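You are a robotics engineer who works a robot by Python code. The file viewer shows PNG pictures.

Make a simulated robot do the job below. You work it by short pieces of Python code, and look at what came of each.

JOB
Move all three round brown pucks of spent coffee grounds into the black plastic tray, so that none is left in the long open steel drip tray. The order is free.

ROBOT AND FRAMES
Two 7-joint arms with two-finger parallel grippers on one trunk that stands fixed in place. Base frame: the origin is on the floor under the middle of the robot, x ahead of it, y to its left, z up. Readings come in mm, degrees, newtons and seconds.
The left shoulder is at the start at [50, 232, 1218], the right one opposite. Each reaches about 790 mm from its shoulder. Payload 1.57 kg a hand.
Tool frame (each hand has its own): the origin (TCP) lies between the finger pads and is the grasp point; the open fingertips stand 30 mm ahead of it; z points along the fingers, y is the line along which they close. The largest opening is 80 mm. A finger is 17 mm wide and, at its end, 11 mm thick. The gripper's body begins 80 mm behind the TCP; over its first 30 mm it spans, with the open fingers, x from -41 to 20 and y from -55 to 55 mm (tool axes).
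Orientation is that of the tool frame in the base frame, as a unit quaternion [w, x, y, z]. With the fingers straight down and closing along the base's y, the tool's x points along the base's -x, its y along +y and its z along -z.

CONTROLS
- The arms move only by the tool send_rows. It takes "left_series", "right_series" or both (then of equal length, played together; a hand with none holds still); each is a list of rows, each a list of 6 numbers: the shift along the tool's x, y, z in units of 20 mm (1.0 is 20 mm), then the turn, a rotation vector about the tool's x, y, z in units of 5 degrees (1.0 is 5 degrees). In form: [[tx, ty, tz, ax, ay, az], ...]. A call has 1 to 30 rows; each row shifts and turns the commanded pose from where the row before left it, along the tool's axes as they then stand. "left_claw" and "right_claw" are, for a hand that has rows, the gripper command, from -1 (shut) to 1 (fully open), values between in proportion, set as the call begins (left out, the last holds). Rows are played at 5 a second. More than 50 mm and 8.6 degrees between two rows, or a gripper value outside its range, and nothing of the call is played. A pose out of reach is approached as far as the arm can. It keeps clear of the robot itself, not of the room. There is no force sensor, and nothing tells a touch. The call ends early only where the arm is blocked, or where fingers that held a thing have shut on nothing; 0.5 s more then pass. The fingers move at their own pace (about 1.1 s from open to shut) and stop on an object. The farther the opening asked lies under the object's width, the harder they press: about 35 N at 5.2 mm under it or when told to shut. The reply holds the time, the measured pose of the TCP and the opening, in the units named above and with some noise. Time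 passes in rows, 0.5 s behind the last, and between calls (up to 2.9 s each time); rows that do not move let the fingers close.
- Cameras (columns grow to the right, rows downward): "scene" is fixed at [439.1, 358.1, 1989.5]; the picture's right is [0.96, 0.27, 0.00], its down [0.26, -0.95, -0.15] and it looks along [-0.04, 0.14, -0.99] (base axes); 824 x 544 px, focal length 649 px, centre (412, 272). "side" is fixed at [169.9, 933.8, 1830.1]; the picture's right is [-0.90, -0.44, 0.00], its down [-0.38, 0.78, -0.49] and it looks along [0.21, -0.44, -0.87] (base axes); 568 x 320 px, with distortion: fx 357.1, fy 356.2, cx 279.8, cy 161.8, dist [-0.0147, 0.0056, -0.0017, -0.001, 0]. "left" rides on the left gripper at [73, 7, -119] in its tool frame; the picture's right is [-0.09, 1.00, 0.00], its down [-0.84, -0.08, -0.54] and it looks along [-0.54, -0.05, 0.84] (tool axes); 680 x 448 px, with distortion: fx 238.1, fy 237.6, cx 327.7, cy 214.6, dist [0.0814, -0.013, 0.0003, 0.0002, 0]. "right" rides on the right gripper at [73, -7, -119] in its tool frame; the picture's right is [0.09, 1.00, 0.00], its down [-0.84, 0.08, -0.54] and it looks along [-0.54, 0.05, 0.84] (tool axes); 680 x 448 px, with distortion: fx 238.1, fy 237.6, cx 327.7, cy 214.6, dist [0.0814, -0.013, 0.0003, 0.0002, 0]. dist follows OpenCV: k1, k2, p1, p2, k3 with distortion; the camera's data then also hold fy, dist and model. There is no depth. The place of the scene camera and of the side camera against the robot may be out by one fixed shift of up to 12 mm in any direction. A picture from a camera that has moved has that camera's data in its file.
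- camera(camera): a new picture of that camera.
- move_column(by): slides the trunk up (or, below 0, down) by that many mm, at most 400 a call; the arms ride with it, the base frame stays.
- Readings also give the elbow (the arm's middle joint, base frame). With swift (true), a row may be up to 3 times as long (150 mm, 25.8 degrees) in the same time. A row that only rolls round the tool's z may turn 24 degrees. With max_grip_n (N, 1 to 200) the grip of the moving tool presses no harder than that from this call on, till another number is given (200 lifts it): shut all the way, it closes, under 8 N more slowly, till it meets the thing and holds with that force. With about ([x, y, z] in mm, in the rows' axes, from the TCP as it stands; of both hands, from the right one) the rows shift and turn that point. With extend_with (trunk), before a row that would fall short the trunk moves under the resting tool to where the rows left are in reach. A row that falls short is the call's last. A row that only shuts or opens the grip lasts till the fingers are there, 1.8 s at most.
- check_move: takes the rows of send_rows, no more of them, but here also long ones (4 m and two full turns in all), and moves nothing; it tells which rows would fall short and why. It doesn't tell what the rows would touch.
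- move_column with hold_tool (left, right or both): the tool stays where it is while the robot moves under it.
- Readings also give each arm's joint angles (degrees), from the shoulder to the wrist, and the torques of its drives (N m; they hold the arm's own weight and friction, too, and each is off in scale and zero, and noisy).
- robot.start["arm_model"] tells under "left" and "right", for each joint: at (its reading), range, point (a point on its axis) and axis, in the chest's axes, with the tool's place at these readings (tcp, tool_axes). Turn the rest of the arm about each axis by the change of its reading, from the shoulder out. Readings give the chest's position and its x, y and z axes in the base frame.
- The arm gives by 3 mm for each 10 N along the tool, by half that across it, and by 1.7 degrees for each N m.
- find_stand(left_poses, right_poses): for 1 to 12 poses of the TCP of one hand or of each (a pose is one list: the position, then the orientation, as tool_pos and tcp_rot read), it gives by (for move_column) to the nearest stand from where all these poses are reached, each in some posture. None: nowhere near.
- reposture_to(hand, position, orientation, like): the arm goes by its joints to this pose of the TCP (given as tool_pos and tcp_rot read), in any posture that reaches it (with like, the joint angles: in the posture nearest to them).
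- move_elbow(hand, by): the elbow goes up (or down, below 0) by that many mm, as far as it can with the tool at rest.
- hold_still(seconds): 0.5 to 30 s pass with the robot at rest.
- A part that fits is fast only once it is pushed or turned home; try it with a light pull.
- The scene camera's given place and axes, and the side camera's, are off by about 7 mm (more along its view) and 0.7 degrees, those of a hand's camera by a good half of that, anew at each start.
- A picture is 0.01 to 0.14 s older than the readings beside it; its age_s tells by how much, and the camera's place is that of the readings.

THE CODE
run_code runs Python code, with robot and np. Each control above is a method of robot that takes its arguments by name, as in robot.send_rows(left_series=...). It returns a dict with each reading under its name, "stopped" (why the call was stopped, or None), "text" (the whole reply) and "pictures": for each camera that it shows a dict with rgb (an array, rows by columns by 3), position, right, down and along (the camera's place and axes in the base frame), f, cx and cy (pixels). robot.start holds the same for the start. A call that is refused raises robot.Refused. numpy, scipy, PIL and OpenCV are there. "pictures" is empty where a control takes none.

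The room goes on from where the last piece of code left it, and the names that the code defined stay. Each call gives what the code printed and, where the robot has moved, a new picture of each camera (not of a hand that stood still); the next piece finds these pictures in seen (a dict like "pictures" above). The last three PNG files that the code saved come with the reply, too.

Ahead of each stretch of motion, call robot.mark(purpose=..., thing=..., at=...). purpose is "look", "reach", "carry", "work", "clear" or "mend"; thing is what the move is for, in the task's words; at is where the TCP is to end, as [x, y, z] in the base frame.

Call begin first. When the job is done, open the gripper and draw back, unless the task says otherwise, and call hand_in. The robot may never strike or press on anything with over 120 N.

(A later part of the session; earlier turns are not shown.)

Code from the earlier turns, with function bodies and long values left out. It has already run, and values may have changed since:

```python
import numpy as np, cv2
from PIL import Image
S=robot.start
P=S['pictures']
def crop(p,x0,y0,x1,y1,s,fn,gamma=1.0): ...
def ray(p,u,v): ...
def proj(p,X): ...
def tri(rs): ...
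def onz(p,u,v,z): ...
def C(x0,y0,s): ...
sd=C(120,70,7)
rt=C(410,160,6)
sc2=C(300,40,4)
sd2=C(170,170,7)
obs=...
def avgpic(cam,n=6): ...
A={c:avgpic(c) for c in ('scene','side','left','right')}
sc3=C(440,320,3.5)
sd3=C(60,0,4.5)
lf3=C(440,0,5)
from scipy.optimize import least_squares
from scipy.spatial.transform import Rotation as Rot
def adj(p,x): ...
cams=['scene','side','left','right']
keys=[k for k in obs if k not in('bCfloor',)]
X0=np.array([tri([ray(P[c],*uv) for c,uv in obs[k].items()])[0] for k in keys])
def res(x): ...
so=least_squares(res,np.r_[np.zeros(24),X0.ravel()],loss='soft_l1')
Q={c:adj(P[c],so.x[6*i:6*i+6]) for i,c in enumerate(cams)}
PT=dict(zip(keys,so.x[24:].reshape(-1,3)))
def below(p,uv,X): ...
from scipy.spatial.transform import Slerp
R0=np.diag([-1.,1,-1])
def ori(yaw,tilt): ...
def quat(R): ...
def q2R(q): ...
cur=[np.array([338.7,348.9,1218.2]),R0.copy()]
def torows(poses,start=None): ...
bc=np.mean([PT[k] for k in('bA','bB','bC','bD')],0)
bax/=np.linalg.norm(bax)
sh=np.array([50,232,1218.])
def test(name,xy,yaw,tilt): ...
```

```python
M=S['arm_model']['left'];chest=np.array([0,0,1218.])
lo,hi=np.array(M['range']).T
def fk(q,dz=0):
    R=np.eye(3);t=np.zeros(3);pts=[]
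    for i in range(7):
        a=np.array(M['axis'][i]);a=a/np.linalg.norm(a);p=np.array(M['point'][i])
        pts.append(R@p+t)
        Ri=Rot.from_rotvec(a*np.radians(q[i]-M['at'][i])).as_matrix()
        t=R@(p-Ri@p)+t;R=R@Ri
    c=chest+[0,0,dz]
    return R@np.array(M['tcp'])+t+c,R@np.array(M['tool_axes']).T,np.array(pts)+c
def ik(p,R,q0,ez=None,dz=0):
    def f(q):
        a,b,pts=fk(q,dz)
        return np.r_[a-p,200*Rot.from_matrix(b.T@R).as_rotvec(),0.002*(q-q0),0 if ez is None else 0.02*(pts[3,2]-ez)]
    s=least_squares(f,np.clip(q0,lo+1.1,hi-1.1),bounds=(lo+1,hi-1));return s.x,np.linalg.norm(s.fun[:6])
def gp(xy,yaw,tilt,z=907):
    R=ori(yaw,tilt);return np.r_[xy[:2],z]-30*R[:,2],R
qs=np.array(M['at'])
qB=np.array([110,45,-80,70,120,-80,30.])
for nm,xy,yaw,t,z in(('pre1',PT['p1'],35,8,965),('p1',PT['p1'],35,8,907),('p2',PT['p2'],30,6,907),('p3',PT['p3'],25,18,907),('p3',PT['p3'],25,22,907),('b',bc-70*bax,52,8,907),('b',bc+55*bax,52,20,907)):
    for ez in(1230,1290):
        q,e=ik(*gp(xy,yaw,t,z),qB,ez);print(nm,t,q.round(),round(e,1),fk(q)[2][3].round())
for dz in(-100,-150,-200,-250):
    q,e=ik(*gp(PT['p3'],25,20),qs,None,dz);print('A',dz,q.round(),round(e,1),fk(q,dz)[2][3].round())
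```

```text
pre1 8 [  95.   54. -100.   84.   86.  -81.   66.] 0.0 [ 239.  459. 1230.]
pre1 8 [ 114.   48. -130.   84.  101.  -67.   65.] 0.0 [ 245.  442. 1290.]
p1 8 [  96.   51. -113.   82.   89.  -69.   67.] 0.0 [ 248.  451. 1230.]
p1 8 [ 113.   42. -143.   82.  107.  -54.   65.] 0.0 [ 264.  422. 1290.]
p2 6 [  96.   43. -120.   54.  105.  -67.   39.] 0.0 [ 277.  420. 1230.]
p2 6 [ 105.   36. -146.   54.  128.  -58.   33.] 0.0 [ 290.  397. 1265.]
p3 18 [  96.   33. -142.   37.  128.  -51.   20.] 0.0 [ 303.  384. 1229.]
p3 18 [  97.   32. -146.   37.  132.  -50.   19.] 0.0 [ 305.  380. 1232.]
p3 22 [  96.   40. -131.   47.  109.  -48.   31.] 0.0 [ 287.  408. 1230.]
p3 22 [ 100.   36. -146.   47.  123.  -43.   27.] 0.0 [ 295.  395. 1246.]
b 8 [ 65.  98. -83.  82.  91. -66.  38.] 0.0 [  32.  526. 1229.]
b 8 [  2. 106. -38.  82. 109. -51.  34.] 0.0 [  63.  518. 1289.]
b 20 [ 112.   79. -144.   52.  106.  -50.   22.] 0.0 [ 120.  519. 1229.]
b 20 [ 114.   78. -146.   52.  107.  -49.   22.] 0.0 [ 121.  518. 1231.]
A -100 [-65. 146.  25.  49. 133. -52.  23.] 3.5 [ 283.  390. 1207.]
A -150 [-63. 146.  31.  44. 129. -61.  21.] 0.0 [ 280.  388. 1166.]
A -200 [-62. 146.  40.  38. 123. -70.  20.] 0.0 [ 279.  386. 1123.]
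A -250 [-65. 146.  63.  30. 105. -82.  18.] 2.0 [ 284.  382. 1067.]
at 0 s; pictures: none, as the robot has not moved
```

```python
sA=PT['sA'];sax=PT['sD']+PT['sC']-PT['sA']-PT['sB'];sax[2]=0;sax/=np.linalg.norm(sax);sn=np.array([sax[1],-sax[0],0])
print(sax,[(k,round((PT[k]-sA)@sax),round((PT[k]-sA)@sn)) for k in('p1','p2','p3','t1a','t1b','t2a','t2b','screw')])
pp,RR=gp(PT['p1'],35,8,907);pre=pp-75*RR[:,2]
for ez in(1200,1160):
    q1,e=ik(pre,RR,qB,ez);print(q1.round(),e)
    for s in np.linspace(0,1,11):
        a,b,pts=fk(qs+(q1-qs)*s)
        print(round(s,1),a.round(),b[:,2].round(2),'n tcp',round((a-sA)@sn),'wrist',pts[5].round(),round((pts[5]-sA)@sn),'elb',pts[3].round())
for nm,xy,yaw,t,z in(('p1',PT['p1'],35,8,907),('p2',PT['p2'],30,8,907),('p3',PT['p3'],25,20,907),('b',bc-70*bax,52,8,907),('b',bc-70*bax,52,8,1000),('b',bc-10*bax,52,8,907),('b',bc+55*bax,52,20,907)):
    for ez in(1110,1150,1180):
        q,e=ik(*gp(xy,yaw,t,z),q1,ez);print(nm,t,q.round(),round(e,1),fk(q)[2][3].round())
```

```text
[0.70767228 0.70654083 0.        ] [('p1', 48, 66), ('p2', 127, 57), ('p3', 207, 66), ('t1a', 10, 119), ('t1b', 59, 120), ('t2a', 188, 121), ('t2b', 239, 120), ('screw', -156, 194)]
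[ 83.  55. -80.  87.  79. -91.  66.] 0.0001152255539153937
0.0 [ 338.  349. 1218.] [ 0.  0. -1.] n tcp -59 wrist [ 338.  349. 1428.] -59 elb [  82.  470. 1390.]
0.1 [ 340.  398. 1206.] [ 0.06 -0.05 -1.  ] n tcp -93 wrist [ 327.  409. 1415.] -109 elb [  59.  491. 1360.]
0.2 [ 341.  435. 1181.] [ 0.1  -0.11 -0.99] n tcp -119 wrist [ 320.  457. 1389.] -149 elb [  46.  507. 1325.]
0.3 [ 346.  458. 1149.] [ 0.12 -0.16 -0.98] n tcp -132 wrist [ 320.  491. 1355.] -173 elb [  43.  519. 1288.]
0.4 [ 356.  467. 1112.] [ 0.13 -0.2  -0.97] n tcp -130 wrist [ 330.  509. 1316.] -179 elb [  52.  525. 1252.]
0.5 [ 374.  462. 1076.] [ 0.12 -0.23 -0.97] n tcp -114 wrist [ 350.  510. 1279.] -165 elb [  70.  527. 1221.]
0.6 [ 397.  445. 1045.] [ 0.09 -0.24 -0.97] n tcp -86 wrist [ 377.  495. 1248.] -135 elb [  97.  523. 1197.]
0.7 [ 423.  421. 1021.] [ 0.07 -0.21 -0.97] n tcp -50 wrist [ 408.  465. 1226.] -93 elb [ 130.  514. 1182.]
0.8 [ 452.  394. 1007.] [ 0.06 -0.15 -0.99] n tcp -11 wrist [ 438.  425. 1214.] -43 elb [ 165.  501. 1177.]
0.9 [ 481.  368. 1003.] [ 0.07 -0.05 -1.  ] n tcp 28 wrist [ 466.  379. 1213.] 9 elb [ 201.  483. 1184.]
1.0 [ 511.  346. 1011.] [ 0.11  0.08 -0.99] n tcp 64 wrist [ 487.  330. 1219.] 59 elb [ 234.  462. 1200.]
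[ 70.  52. -60.  87.  69. -99.  64.] 0.00010633850098398907
0.0 [ 338.  349. 1218.] [ 0.  0. -1.] n tcp -59 wrist [ 338.  349. 1428.] -59 elb [  82.  470. 1390.]
0.1 [ 341.  397. 1207.] [ 0.06 -0.04 -1.  ] n tcp -92 wrist [ 329.  405. 1416.] -106 elb [  62.  491. 1359.]
0.2 [ 343.  435. 1185.] [ 0.1  -0.07 -0.99] n tcp -118 wrist [ 322.  451. 1393.] -143 elb [  51.  508. 1324.]
0.3 [ 347.  461. 1154.] [ 0.12 -0.11 -0.99] n tcp -133 wrist [ 323.  484. 1362.] -167 elb [  49.  519. 1286.]
0.4 [ 357.  474. 1120.] [ 0.12 -0.14 -0.98] n tcp -135 wrist [ 331.  504. 1326.] -174 elb [  57.  526. 1250.]
0.5 [ 372.  473. 1084.] [ 0.11 -0.16 -0.98] n tcp -123 wrist [ 349.  508. 1290.] -164 elb [  74.  526. 1216.]
0.6 [ 394.  461. 1053.] [ 0.09 -0.17 -0.98] n tcp -99 wrist [ 374.  496. 1259.] -138 elb [  99.  522. 1188.]
0.7 [ 420.  439. 1028.] [ 0.08 -0.15 -0.99] n tcp -65 wrist [ 404.  470. 1235.] -99 elb [ 129.  512. 1167.]
0.8 [ 449.  411. 1012.] [ 0.07 -0.1  -0.99] n tcp -25 wrist [ 435.  432. 1220.] -50 elb [ 164.  497. 1156.]
0.9 [ 480.  379. 1006.] [ 0.08 -0.03 -1.  ] n tcp 19 wrist [ 464.  384. 1215.] 4 elb [ 201.  478. 1153.]
1.0 [ 511.  346. 1011.] [ 0.11  0.08 -0.99] n tcp 64 wrist [ 487.  330. 1219.] 59 elb [ 236.  454. 1160.]
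p1 8 [ 56.  48. -51.  82.  59. -95.  59.] 0.0 [ 231.  439. 1110.]
p1 8 [ 68.  52. -70.  82.  69. -86.  63.] 0.0 [ 234.  452. 1150.]
p1 8 [ 78.  53. -86.  82.  76. -80.  65.] 0.0 [ 238.  456. 1180.]
p2 8 [ 59.  40. -41.  58.  51. -93.  35.] 0.0 [ 259.  410. 1110.]
p2 8 [ 70.  46. -66.  58.  68. -84.  40.] 0.0 [ 259.  430. 1150.]
p2 8 [ 79.  47. -86.  58.  80. -77.  42.] 0.0 [ 261.  435. 1180.]
p3 20 [ 61.  33. -29.  42.  35. -78.  18.] 0.0 [ 280.  383. 1111.]
p3 20 [ 71.  40. -65.  42.  63. -70.  26.] 0.0 [ 276.  409. 1150.]
p3 20 [ 81.  42. -90.  42.  81. -63.  28.] 0.0 [ 279.  414. 1180.]
b 8 [ 160.  114. -146.   82.   62.  -92.   31.] 0.0 [  28.  506. 1110.]
b 8 [ 144.  106. -142.   82.   72.  -83.   35.] 0.0 [  21.  518. 1151.]
b 8 [ 126.  102. -131.   82.   79.  -77.   37.] 0.0 [  21.  524. 1181.]
b 8 [ 169.  110. -139.   84.   61. -108.   30.] 0.0 [  48.  513. 1126.]
b 8 [ 156.  106. -134.   84.   68. -102.   33.] 0.0 [  35.  519. 1151.]
b 8 [ 133.  102. -119.   84.   76.  -96.   35.] 0.0 [  25.  524. 1181.]
b 8 [ 12.  66.  13.  60.  54. -92.  19.] 0.0 [  94.  503. 1110.]
b 8 [ 10.  76.  -2.  60.  71. -83.  24.] 0.0 [  82.  518. 1150.]
b 8 [ 17.  83. -21.  60.  82. -76.  26.] 0.0 [  81.  523. 1181.]
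b 20 [ 22.  65.   6.  52.  48. -78.  15.] 0.0 [ 116.  499. 1110.]
b 20 [ 25.  75. -18.  52.  67. -69.  21.] 0.0 [ 103.  514. 1150.]
b 20 [ 44.  80. -51.  52.  81. -62.  23.] 0.0 [ 103.  520. 1180.]
at 0 s; pictures: none, as the robot has not moved
```

```python
pp,RR=gp(PT['p1'],37,5,907);pre=pp-62*RR[:,2]
q1,e=ik(pre,RR,qB,1160);print(q1.round(),e,pre)
robot.mark(purpose='reach',thing='first puck of spent coffee grounds',at=[float(a) for a in pp])
r=robot.reposture_to(hand='left',position=[float(a) for a in pre],orientation=[float(a) for a in quat(RR)],like=[float(a) for a in q1])
print(r['text']);cur=[pre.copy(),RR.copy()]
```

```text
[ 71.  51. -62.  82.  71. -98.  63.] 9.951667653348136e-05 [516.07126706 349.93408125 998.64991222]
t: 2.9
left_tool_pos: [517.3, 351.1, 999.6]
left_tcp_rot: [0.039, -0.319, 0.947, 0.014]
left_opening: 80.1
left_joint angles: [71.0, 50.7, -62.6, 81.5, 71.8, -98.3, 63.2]
left_joint torques: [8.96, 1.31, 8.52, 0.86, 0.0, -0.09, 0.07]
left_elbow: [238.3, 448.8, 1160.6]
right_tool_pos: [346.1, 32.0, 1284.8]
right_tcp_rot: [0.0, 0.0, 1.0, 0.0]
right_opening: 79.5
right_joint angles: [121.8, 2.2, -74.2, 75.2, 118.7, -112.1, 83.2]
right_joint torques: [12.46, 1.44, 3.18, -2.37, 0.1, 0.06, 0.11]
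right_elbow: [299.9, -222.2, 1377.5]
trunk travel left (down, up): [-386.0, 56.0]
chest position: [-0.2, 0.9, 1217.4]
chest axes: [[1.0, 0.0, -0.0001], [0.0, 1.0, 0.0002], [0.0001, -0.0002, 1.0]]
at 3 s; pictures: scene, left, side
```

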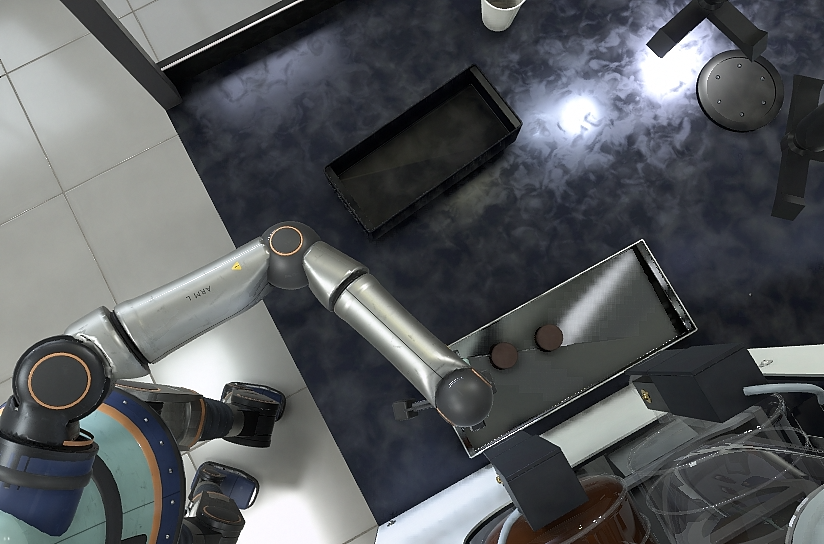

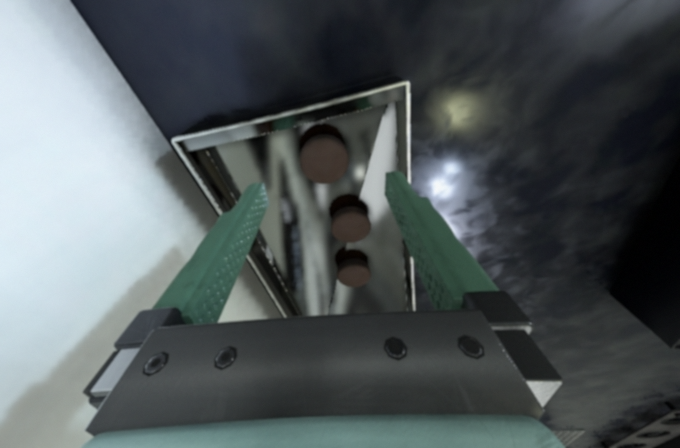

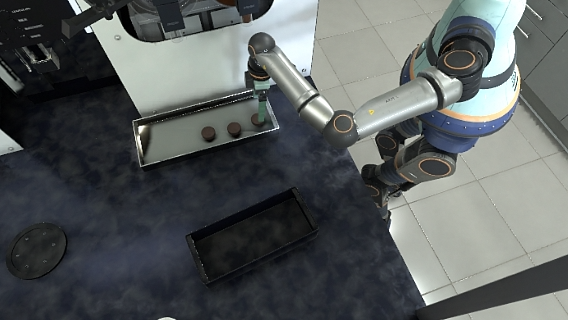

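```python
L1=avgpic('left',8);print(L1['position'],L1['along'])
crop(L1,270,100,410,300,6,'a.png',0.6)
crop(L1,160,70,430,230,5,'b.png',0.6)
s1=avgpic('side',4);crop(s1,220,40,310,150,9,'c.png',0.7)
for k in('p1','p2','p3','sA','sB'):print(k,proj(L1,PT[k]))
tp=np.array(r['left_tool_pos']);tR=q2R(r['left_tcp_rot'])
print(tR.T@(L1['position']-tp))
for x in(-8.5,8.5):
    for y in(-40,40): print(x,y,proj(L1,tp+tR@[x,y,30]),proj(Q['side'],tp+tR@[x,y+np.sign(y)*11,30]))
```

```text
[ 445.3  307.  1111. ] [ 0.5138  0.3294 -0.7921]
p1 [[325.31817496 160.48158533]]
p2 [[351.02933138 225.8682574 ]]
p3 [[354.16394101 274.20241481]]
sA [[407.49853556  82.36823358]]
sB [[174.8109622 139.7814083]]
[  74.49942287    8.63951476 -117.95747021]
-8.5 -40 [[270.85221016 204.56387452]] [[251.99394189  94.98697852]]
-8.5 40 [[383.24522409 195.61732338]] [[257.57507346 121.23172581]]
8.5 -40 [[265.21796462 183.03139449]] [[257.41603276  94.45055821]]
8.5 40 [[384.23696163 173.00056433]] [[263.23389793 120.59776781]]
at 3 s; pictures: a.png, b.png, c.png
```

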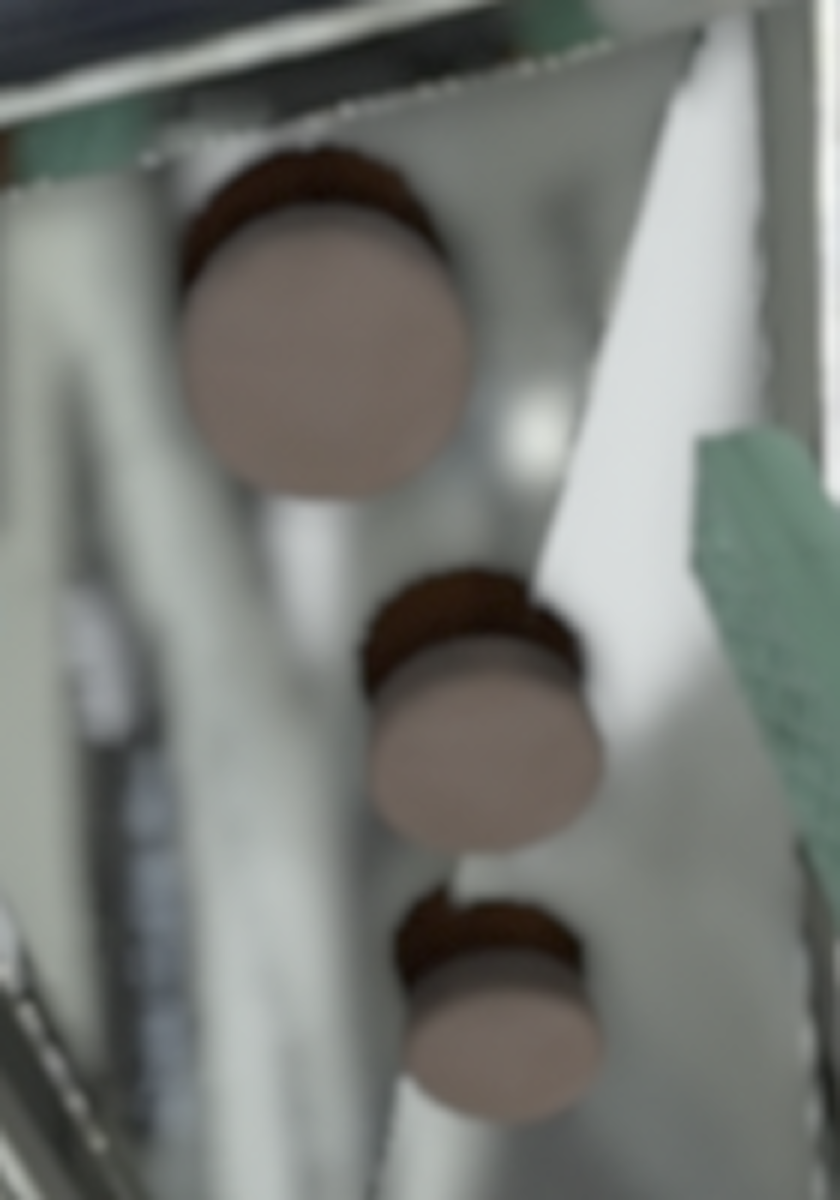

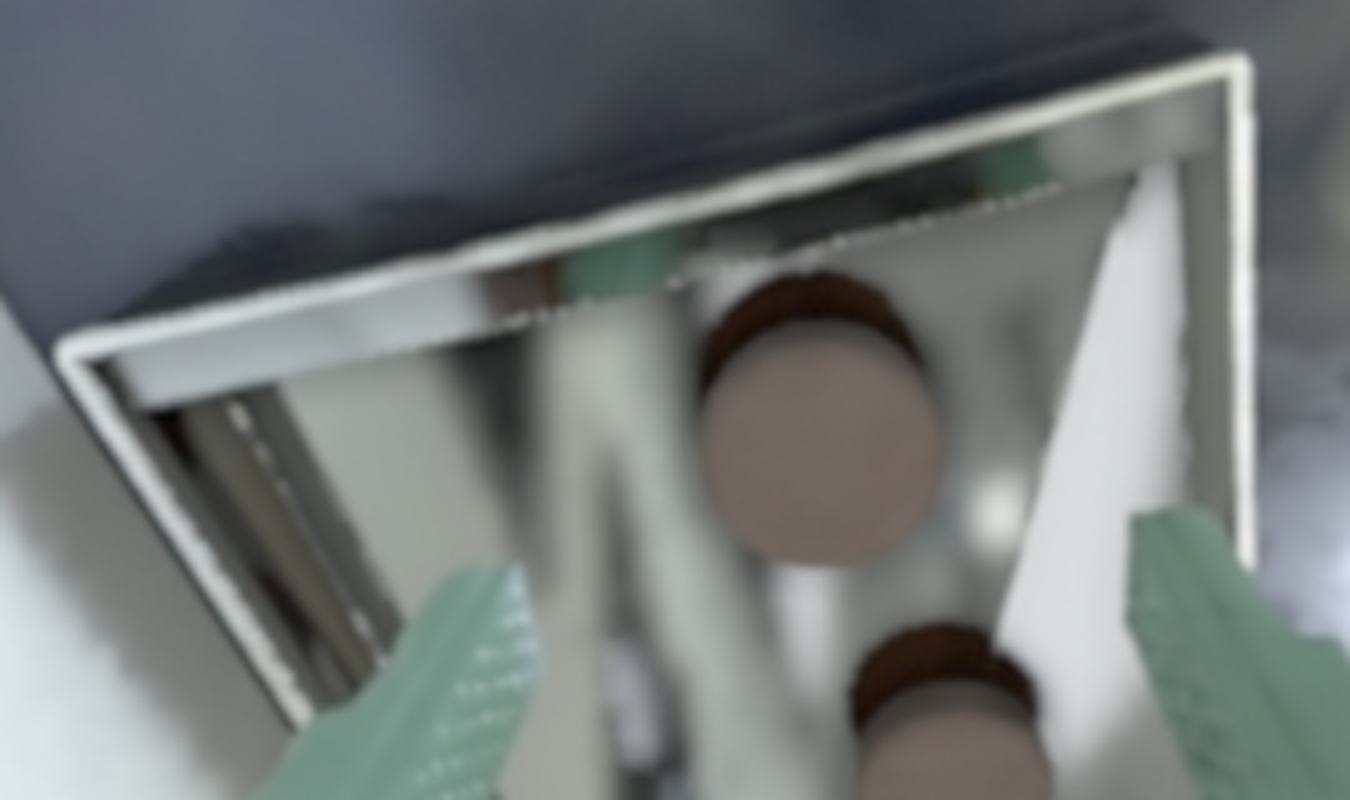

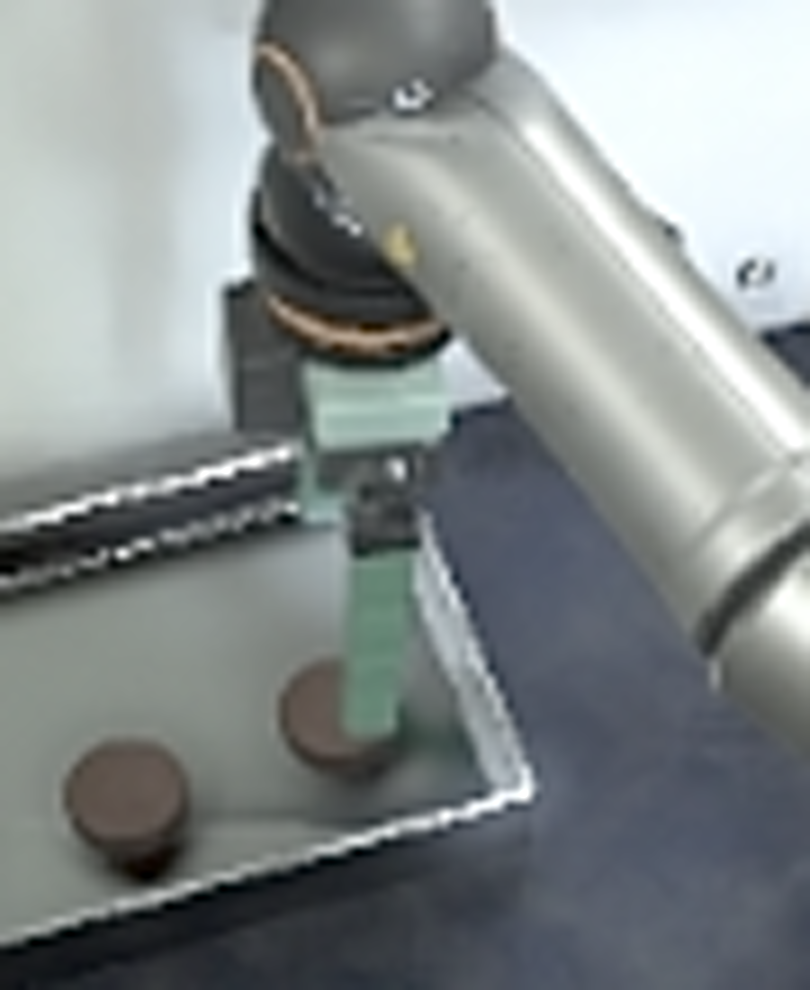

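```python
la=C(270,100,6)
tops={'p1':[(184,360),(470,355),(325,498),(325,228),(222,455),(432,452)],'p2':[(370,762),(603,762),(488,851),(485,671),(405,826),(570,826)],'p3':[(408,1052),(605,1050),(508,1123),(503,986)]}
bots={'p1':(320,202),'p2':(478,633),'p3':(497,949)}
PK={}
for k,pts in tops.items():
    for z in(912,915,918):
        X=np.array([onz(L1,*la(*uv),z) for uv in pts])
        f=least_squares(lambda c:np.linalg.norm(X[:,:2]-c[:2],axis=1)-c[2],np.r_[X[:,:2].mean(0),22])
        zs=np.arange(890,915,.25);d=[abs(np.linalg.norm(onz(L1,*la(*bots[k]),zz)[:2]-f.x[:2])-f.x[2]) for zz in zs]
        print(k,z,f.x.round(1),f.fun.round(1),'bottom',zs[np.argmin(d)])
        if z==915: PK[k]=np.r_[f.x[:2],z]
    uv=proj(L1,PK[k])[0]
    print('  tri',tri([ray(L1,*uv),ray(P['left'],*obs[k]['left'])]),tri([ray(L1,*uv)]*3+[ray(Q[c],*obs[k][c]) for c in cams]))
lb=C(160,70,5)
for k,uv in(('sA',lb(1243,62)),('sB',lb(60,350))):
    print(k,tri([ray(L1,*uv),ray(P['left'],*obs[k]['left'])]))
for uv in((150,408),(1200,150),(810,245)):
    X=onz(L1,*lb(*uv),930);print((X-sA)@sax,(X-sA)@sn)
```

```text
p1 912 [525.  355.   21.4] [-0.2  0.1  0.2  0.1  0.1 -0.2] bottom 901.25
p1 915 [523.8 354.3  21.1] [-0.2  0.1  0.2  0.1  0.1 -0.2] bottom 904.25
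p1 918 [522.6 353.5  20.7] [-0.2  0.1  0.2  0.1  0.1 -0.2] bottom 907.5
  tri (array([523.98918139, 354.30127502, 913.61964646]), [0.5, 0.5]) (array([523.22450322, 354.61954692, 914.64635539]), [0.8, 0.8, 0.8, 0.7, 0.2, 1.0, 0.6])
p2 912 [575.8 420.8  21.6] [ 0.1 -0.7  0.1  0.2 -0.5  0.7] bottom 900.25
p2 915 [573.9 419.1  21.3] [ 0.1 -0.7  0.1  0.2 -0.5  0.7] bottom 903.25
p2 918 [571.9 417.4  20.9] [ 0.1 -0.7  0.1  0.2 -0.4  0.7] bottom 906.5
  tri (array([568.95251429, 414.91190224, 922.41875734]), [0.0, 0.0]) (array([572.04862475, 417.75746207, 916.52780426]), [0.7, 0.7, 0.7, 0.5, 1.1, 1.4, 1.3])
p3 912 [642.4 472.6  22.4] [-0.9 -0.9  0.8  1. ] bottom 900.75
p3 915 [639.4 470.1  22.1] [-0.9 -0.9  0.8  1. ] bottom 904.0
p3 918 [636.4 467.7  21.7] [-0.9 -0.9  0.8  1. ] bottom 907.25
  tri (array([636.00204276, 467.49697028, 918.15305162]), [0.2, 0.2]) (array([635.4559257 , 467.5071775 , 917.54449448]), [1.0, 1.0, 1.0, 1.2, 1.3, 0.6, 1.4])
sA (array([441.01860784, 367.21339149, 933.555642  ]), [0.4, 0.4])
sB (array([561.73953739, 246.78054271, 932.6162246 ]), [0.3, 0.3])
10.710498710817705 165.50991971015108
9.540085617073997 4.842210922207318
8.975246383336236 60.053981106527864
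at 3 s; pictures: none, as the robot has not moved
```

```python
cur=[np.array(r['left_tool_pos'],float),RR.copy()]
def ease(n):
    t=np.arange(1,n+1)/n;return t*t*(3-2*t)
def line(p,R,n):
    sl=Slerp([0,1],Rot.from_matrix([cur[1],R]))
    return [(cur[0]+(p-cur[0])*s,sl(min(s,1)).as_matrix()) for s in ease(n)]
def show(r):
    print('stopped',r['stopped'],'t',r['t'],'pos',r['left_tool_pos'],'cmd',cur[0].round(1),'rot err',np.degrees(Rot.from_matrix(cur[1].T@q2R(r['left_tcp_rot'])).as_rotvec()).round(2),'open',r['left_opening'])
    print(' q',r['left_joint angles'],'tq',r['left_joint torques'],'elbow',r['left_elbow'],'chest',r['chest position'])
def go(poses,**kw):
    global cur,r
    r=robot.send_rows(left_series=torows(poses),**kw);cur=[poses[-1][0].copy(),poses[-1][1].copy()];show(r);return r
claw=lambda mm:mm/40-1
g1,R1=gp([523.6,354.4],37,5,906.3)
robot.mark(purpose='reach',thing='first puck of spent coffee grounds',at=g1.tolist())
go(line(g1,R1,5),left_claw=claw(62))
```

```text
stopped None t 4.3 pos [518.9, 352.6, 934.7] cmd [521.5 352.8 936.2] rot err [-0.11  0.25 -0.23] open 62.0
 q [64.4, 49.4, -63.9, 78.5, 68.5, -90.4, 62.1] tq [8.31, 2.46, 7.86, 1.33, 0.05, 0.0, 0.07] elbow [240.4, 443.6, 1137.3] chest [-0.3, 1.0, 1217.4]
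at 4 s; pictures: scene, left, side
```

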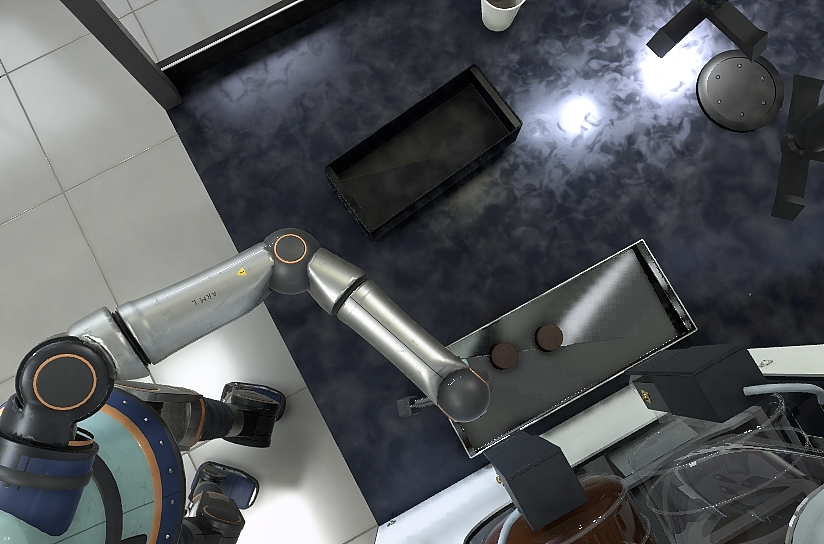

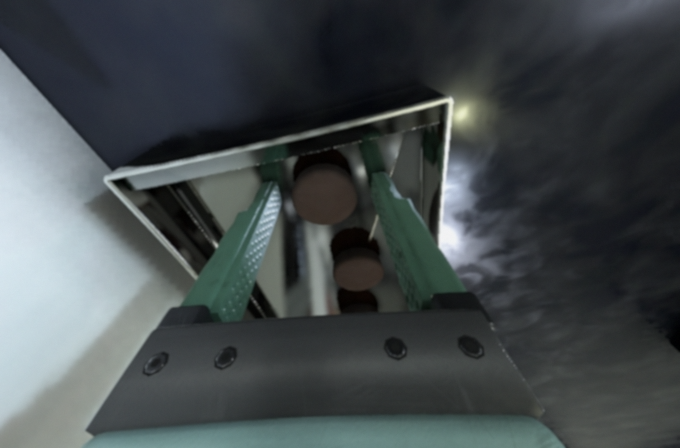

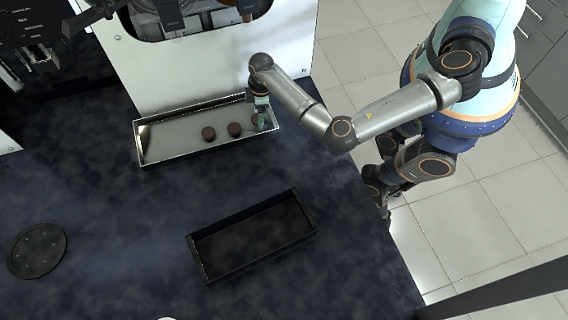

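```python
cur[0]=cur[0]+(pre-np.array([517.3,351.1,999.6]))
def overlay(p,cs,box,s,fn,g=0.6):
    x0,y0,x1,y1=box
    im=(255*(p['rgb'][y0:y1,x0:x1]/255.)**g).astype(np.uint8);im=cv2.resize(im,None,fx=s,fy=s,interpolation=cv2.INTER_CUBIC)
    a=np.linspace(0,2*np.pi,30)
    for c in cs:
        uv=(proj(p,c+21.2*np.c_[np.cos(a),np.sin(a),0*a])-[x0,y0]+.5)*s-.5
        for u in uv: cv2.circle(im,(int(round(u[0])),int(round(u[1]))),2,(255,255,0),-1)
    Image.fromarray(im).save(fn)
L2=avgpic('left',6)
overlay(L2,[PK['p1'],PK['p2']],(240,120,420,310),6,'a.png')
tp=np.array(r['left_tool_pos']);tR=q2R(r['left_tcp_rot']);print(tR.T@(PK['p1']-tp),tR.T@(L2['position']-tp))
```

```text
[-3.29682349 -1.69804988 20.03891213] [  73.22764017    6.4526104  -118.4574883 ]
at 4 s; pictures: a.png
```

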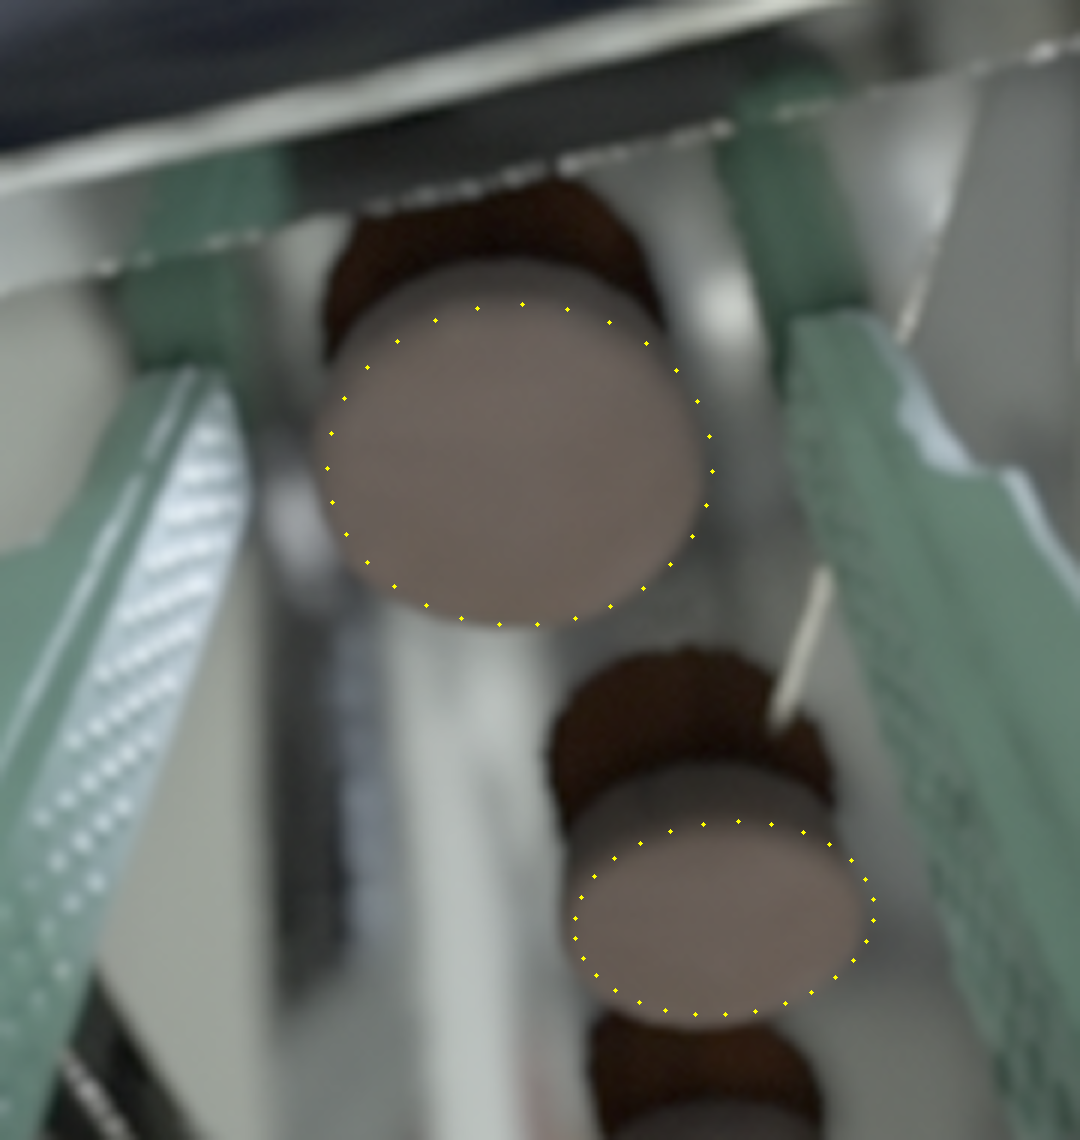

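```python
robot.mark(purpose='reach',thing='first puck of spent coffee grounds',at=cur[0].tolist())
go([tuple(cur)],left_claw=-1,max_grip_n=8)
```

```text
stopped None t 6.1 pos [517.9, 352.3, 936.1] cmd [520.3 351.7 935.2] rot err [ 0.03 -0.18 -0.23] open 42.1
 q [64.3, 49.6, -63.8, 78.9, 68.3, -90.2, 62.2] tq [8.64, 2.04, 7.97, 1.12, 0.02, -0.05, 0.0] elbow [234.8, 441.6, 1136.8] chest [-0.3, 1.0, 1217.3]
at 6 s; pictures: scene, left, side
```

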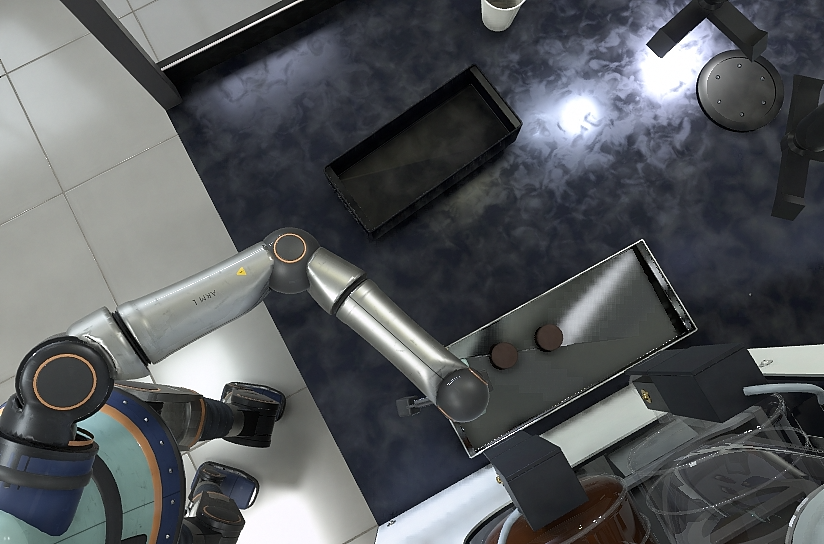

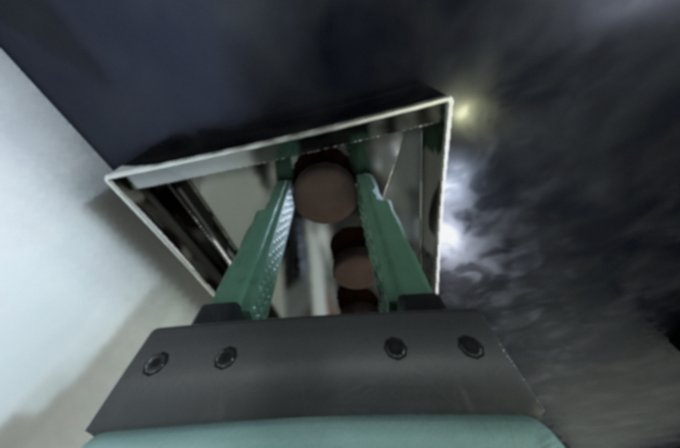

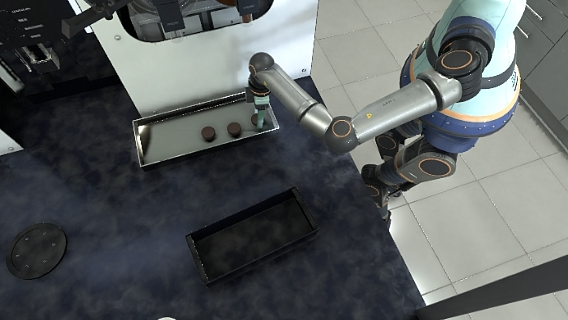

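```python
from math import comb
def bez(ctrl,R,n,r0=0.1,r1=0.85):
    c=np.array([cur[0]]+list(ctrl),float);m=len(c)-1
    t=np.linspace(0,1,600)[:,None]
    X=sum(comb(m,i)*t**i*(1-t)**(m-i)*c[i] for i in range(m+1))
    L=np.r_[0,np.cumsum(np.linalg.norm(np.diff(X,axis=0),axis=1))];L/=L[-1]
    sl=Slerp([0,1],Rot.from_matrix([cur[1],R]));out=[]
    for s in ease(n):
        u=np.clip((s-r0)/(r1-r0),0,1)
        out.append((np.array([np.interp(s,L,X[:,i]) for i in range(3)]),sl(u).as_matrix()))
    return out
bn=np.array([bax[1],-bax[0],0]);Z=np.array([0,0,1.])
def report(poses):
    pr=cur[0]
    for p,R in poses:
        tip=p+30*R[:,2];w=p-210*R[:,2]
        print('step %3.0f tipz %4.0f | steel a %4.0f n %4.0f | black a %4.0f n %4.0f | wrist n %4.0f z %4.0f'%(np.linalg.norm(p-pr),tip[2],(tip-sA)@sax,(tip-sA)@sn,(tip-bc)@bax,(tip-bc)@bn,(w-sA)@sn,w[2]));pr=p
    t=robot.check_move(left_series=torows(poses))['text'];print(t);return t.startswith('every row')
def clear_ok(poses,half=45):
    for p,R in poses:
        tip=p+30*R[:,2]
        if abs((tip-sA)@sn)<half and tip[2]<934+12: return False
        if abs(abs((tip-bc)@bn)-63)<half and tip[2]<968+12: return False
    return True
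b1,Rb1=gp(bc-42*bax,52.5,5,907)
end=b1+70*Z
path=bez([cur[0]+110*Z,end+60*Z,end],Rb1,16)
if report(path) and clear_ok(path,38):
    robot.mark(purpose='carry',thing='first puck into the black plastic tray',at=b1.tolist())
    go(path)
```

```text
step   5 tipz  910 | steel a   47 n   67 | black a -174 n  350 | wrist n   64 z 1149
step  13 tipz  923 | steel a   48 n   64 | black a -172 n  347 | wrist n   61 z 1162
step  21 tipz  941 | steel a   50 n   53 | black a -168 n  336 | wrist n   50 z 1180
step  27 tipz  958 | steel a   55 n   33 | black a -161 n  317 | wrist n   31 z 1197
step  32 tipz  974 | steel a   61 n    6 | black a -151 n  290 | wrist n    4 z 1213
step  36 tipz  986 | steel a   69 n  -27 | black a -139 n  259 | wrist n  -28 z 1225
step  38 tipz  996 | steel a   77 n  -63 | black a -126 n  224 | wrist n  -64 z 1235
step  40 tipz 1003 | steel a   86 n -101 | black a -113 n  188 | wrist n -101 z 1242
step  40 tipz 1008 | steel a   95 n -140 | black a  -99 n  151 | wrist n -139 z 1247
step  38 tipz 1010 | steel a  103 n -177 | black a  -85 n  115 | wrist n -175 z 1249
step  36 tipz 1009 | steel a  111 n -212 | black a  -73 n   81 | wrist n -210 z 1248
step  32 tipz 1006 | steel a  119 n -243 | black a  -61 n   51 | wrist n -240 z 1245
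step  27 tipz 1000 | steel a  125 n -269 | black a  -52 n   27 | wrist n -266 z 1239
step  21 tipz  992 | steel a  129 n -287 | black a  -45 n    9 | wrist n -285 z 1231
step  13 tipz  982 | steel a  131 n -296 | black a  -42 n    1 | wrist n -293 z 1221
step   5 tipz  977 | steel a  131 n -297 | black a  -42 n    0 | wrist n -294 z 1216
every row is in reach
stopped stopped in row 12 (left hand): the held thing left the tool; the commanded pose is now the measured one t 9.3 pos [363.2, 606.9, 1035.7] cmd [ 323.2  668.4 1006.9] rot err [ 0.11 -0.07  0.9 ] open 22.8
 q [62.4, 89.0, -56.4, 80.0, 85.1, -92.0, 42.0] tq [3.85, 4.69, 8.32, 0.06, 0.11, 0.09, 0.09] elbow [75.6, 526.3, 1216.9] chest [-0.1, 0.2, 1216.9]
at 9 s; pictures: scene, left, side
```

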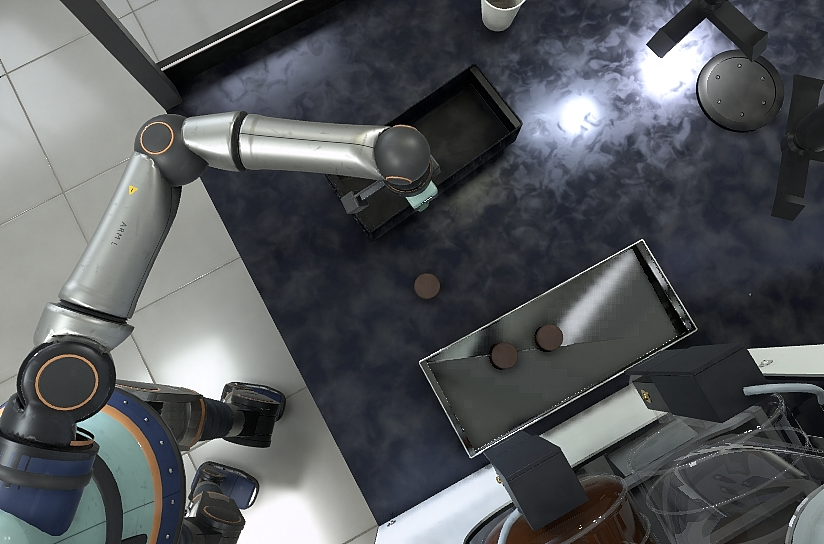

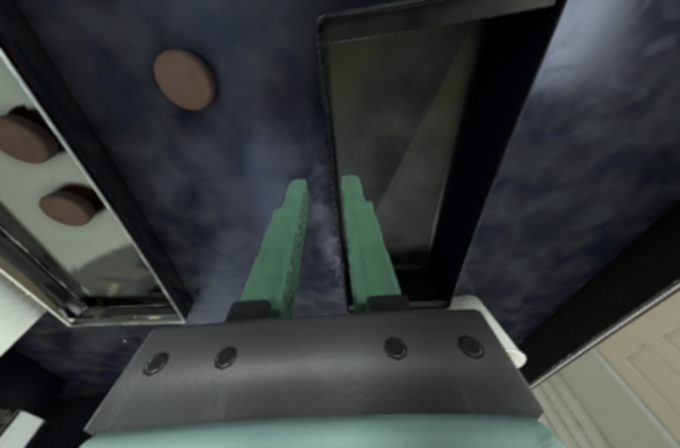

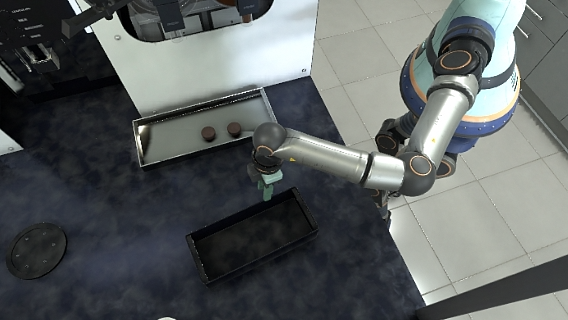

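```python
rr=robot.camera(camera='left');print(rr['text'])
L3=avgpic('left',8);S3=avgpic('scene',4);D3=avgpic('side',4)
crop(L3,260,160,400,260,9,'a.png',0.7)
crop(A['right'],170,155,500,310,4,'b.png',0.7)
crop(L3,0,30,240,240,5,'c.png',0.7)
print(L3['position'])
```

```text
taken
[ 304.3  544.4 1148.8]
at 10 s; pictures: a.png, b.png, c.png
```

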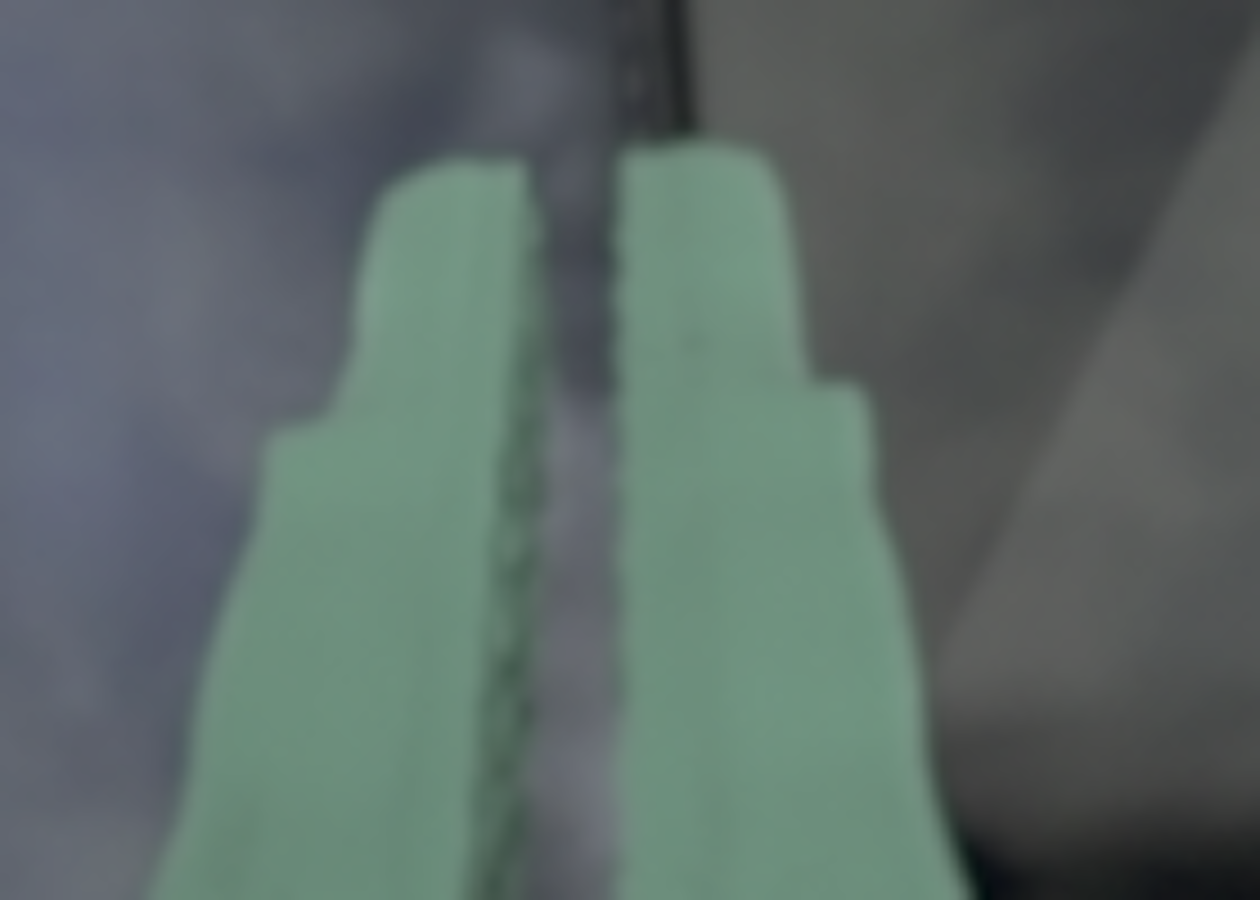

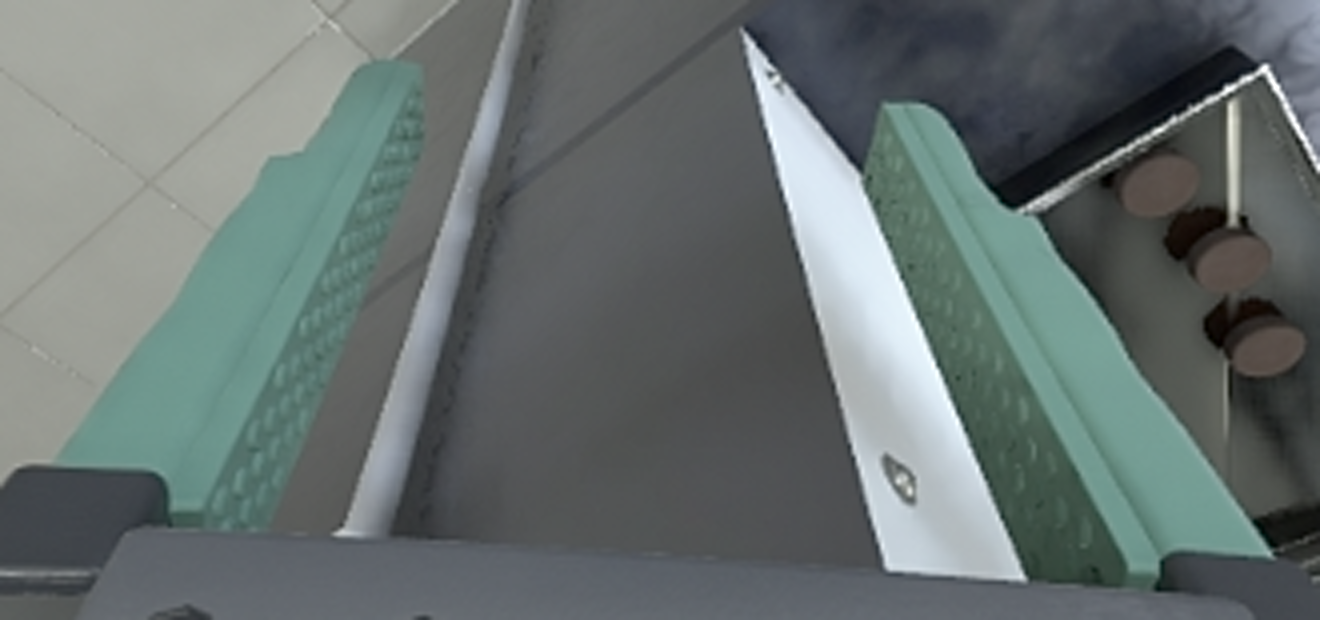

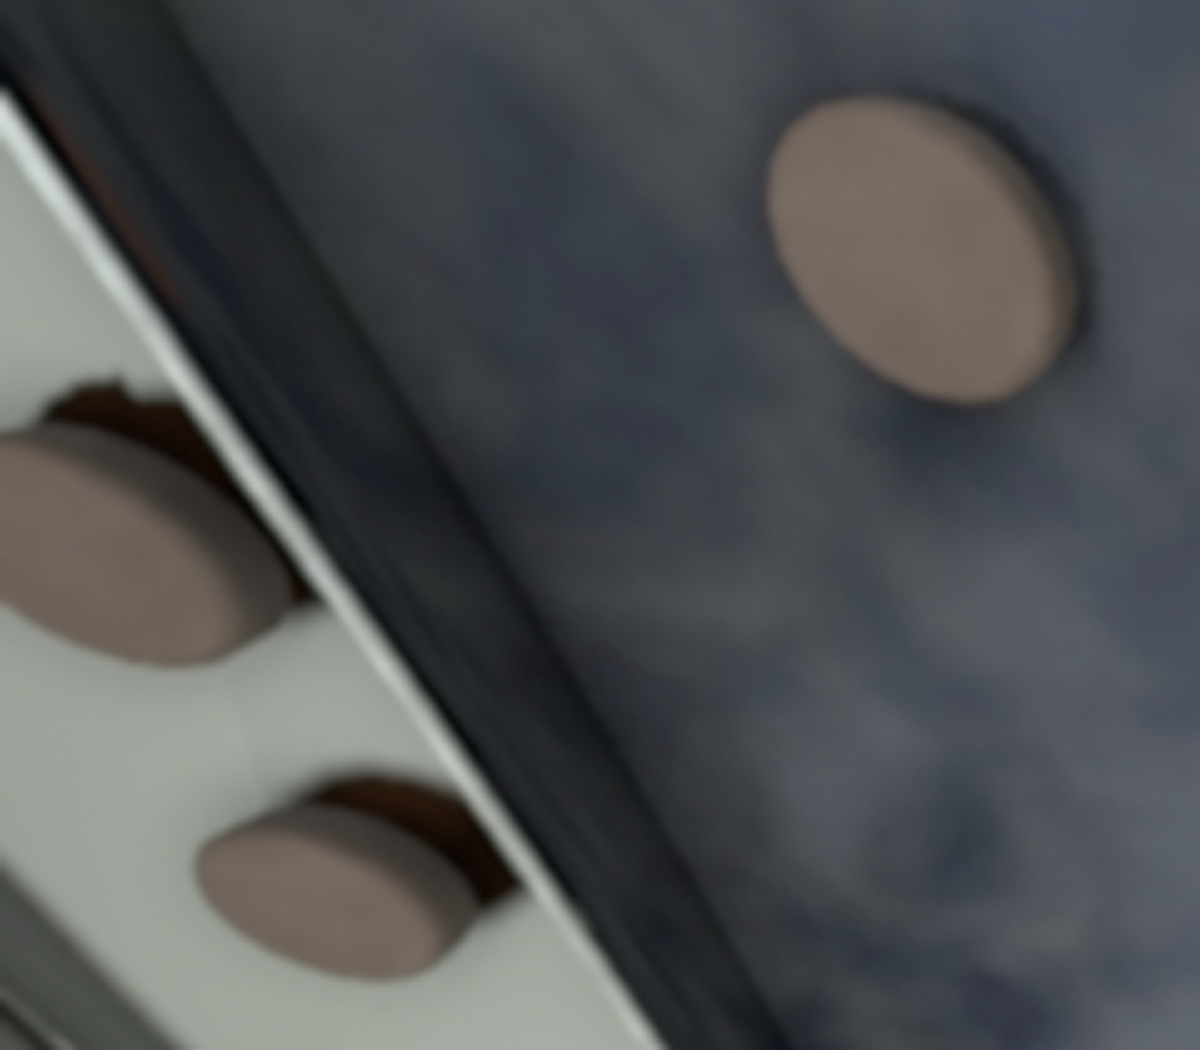

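```python
def ortho(p,z,x0,x1,y0,y1,res=1.0):
    xs=np.arange(x0,x1,res);ys=np.arange(y1,y0,-res);X,Y=np.meshgrid(xs,ys)
    W=np.c_[X.ravel(),Y.ravel(),np.full(X.size,z)]-p['position']
    c=np.stack([W@p['right'],W@p['down'],W@p['along']],1);x=c[:,0]/c[:,2];y=c[:,1]/c[:,2];r2=x*x+y*y
    k1,k2,p1,p2,_=p.get('dist',np.zeros(5));f=1+k1*r2+k2*r2*r2
    u=(x*f+2*p1*x*y+p2*(r2+2*x*x))*p['f']+p['cx'];v=(y*f+p1*(r2+2*y*y)+2*p2*x*y)*p.get('fy',p['f'])+p['cy']
    u[(c[:,2]<1)|(r2>4)]=-99
    return cv2.remap(p['rgb'].astype(np.float32),u.reshape(X.shape).astype(np.float32),v.reshape(X.shape).astype(np.float32),cv2.INTER_CUBIC).clip(0,255)
def withrgb(q,p): d=dict(q);d['rgb']=p['rgb'];return d
views=[withrgb(Q['scene'],S3),A['left'],L1,L2,L3,withrgb(Q['side'],D3)]
def panel(views,z,c,h,res,g=.6):
    ims=[]
    for v in views:
        im=(255*(ortho(v,z,c[0]-h,c[0]+h,c[1]-h,c[1]+h,res)/255)**g).astype(np.uint8).copy()
        n=int(h/res);cv2.circle(im,(n,n),int(21.3/res),(255,255,0),1);cv2.drawMarker(im,(n,n),(255,255,0),0,10);ims.append(im)
    return np.hstack(ims)
pf=onz(Q['scene'],427,286,912);print(pf)
Image.fromarray(np.vstack([panel(views,915,[573,418],35,.25),panel(views,915,[637,468],35,.25),panel(views,912,pf.round(),35,.25)])).save('a.png')
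Image.fromarray(np.hstack([(255*(ortho(v,900,200,750,300,900,1)/255)**.55).astype(np.uint8) for v in (views[0],L1,L3)])).save('b.png')
crop(L3,290,0,590,330,3.5,'c.png',0.45)
```

```text
[419.21440737 491.89852864 912.        ]
at 10 s; pictures: a.png, b.png, c.png
```

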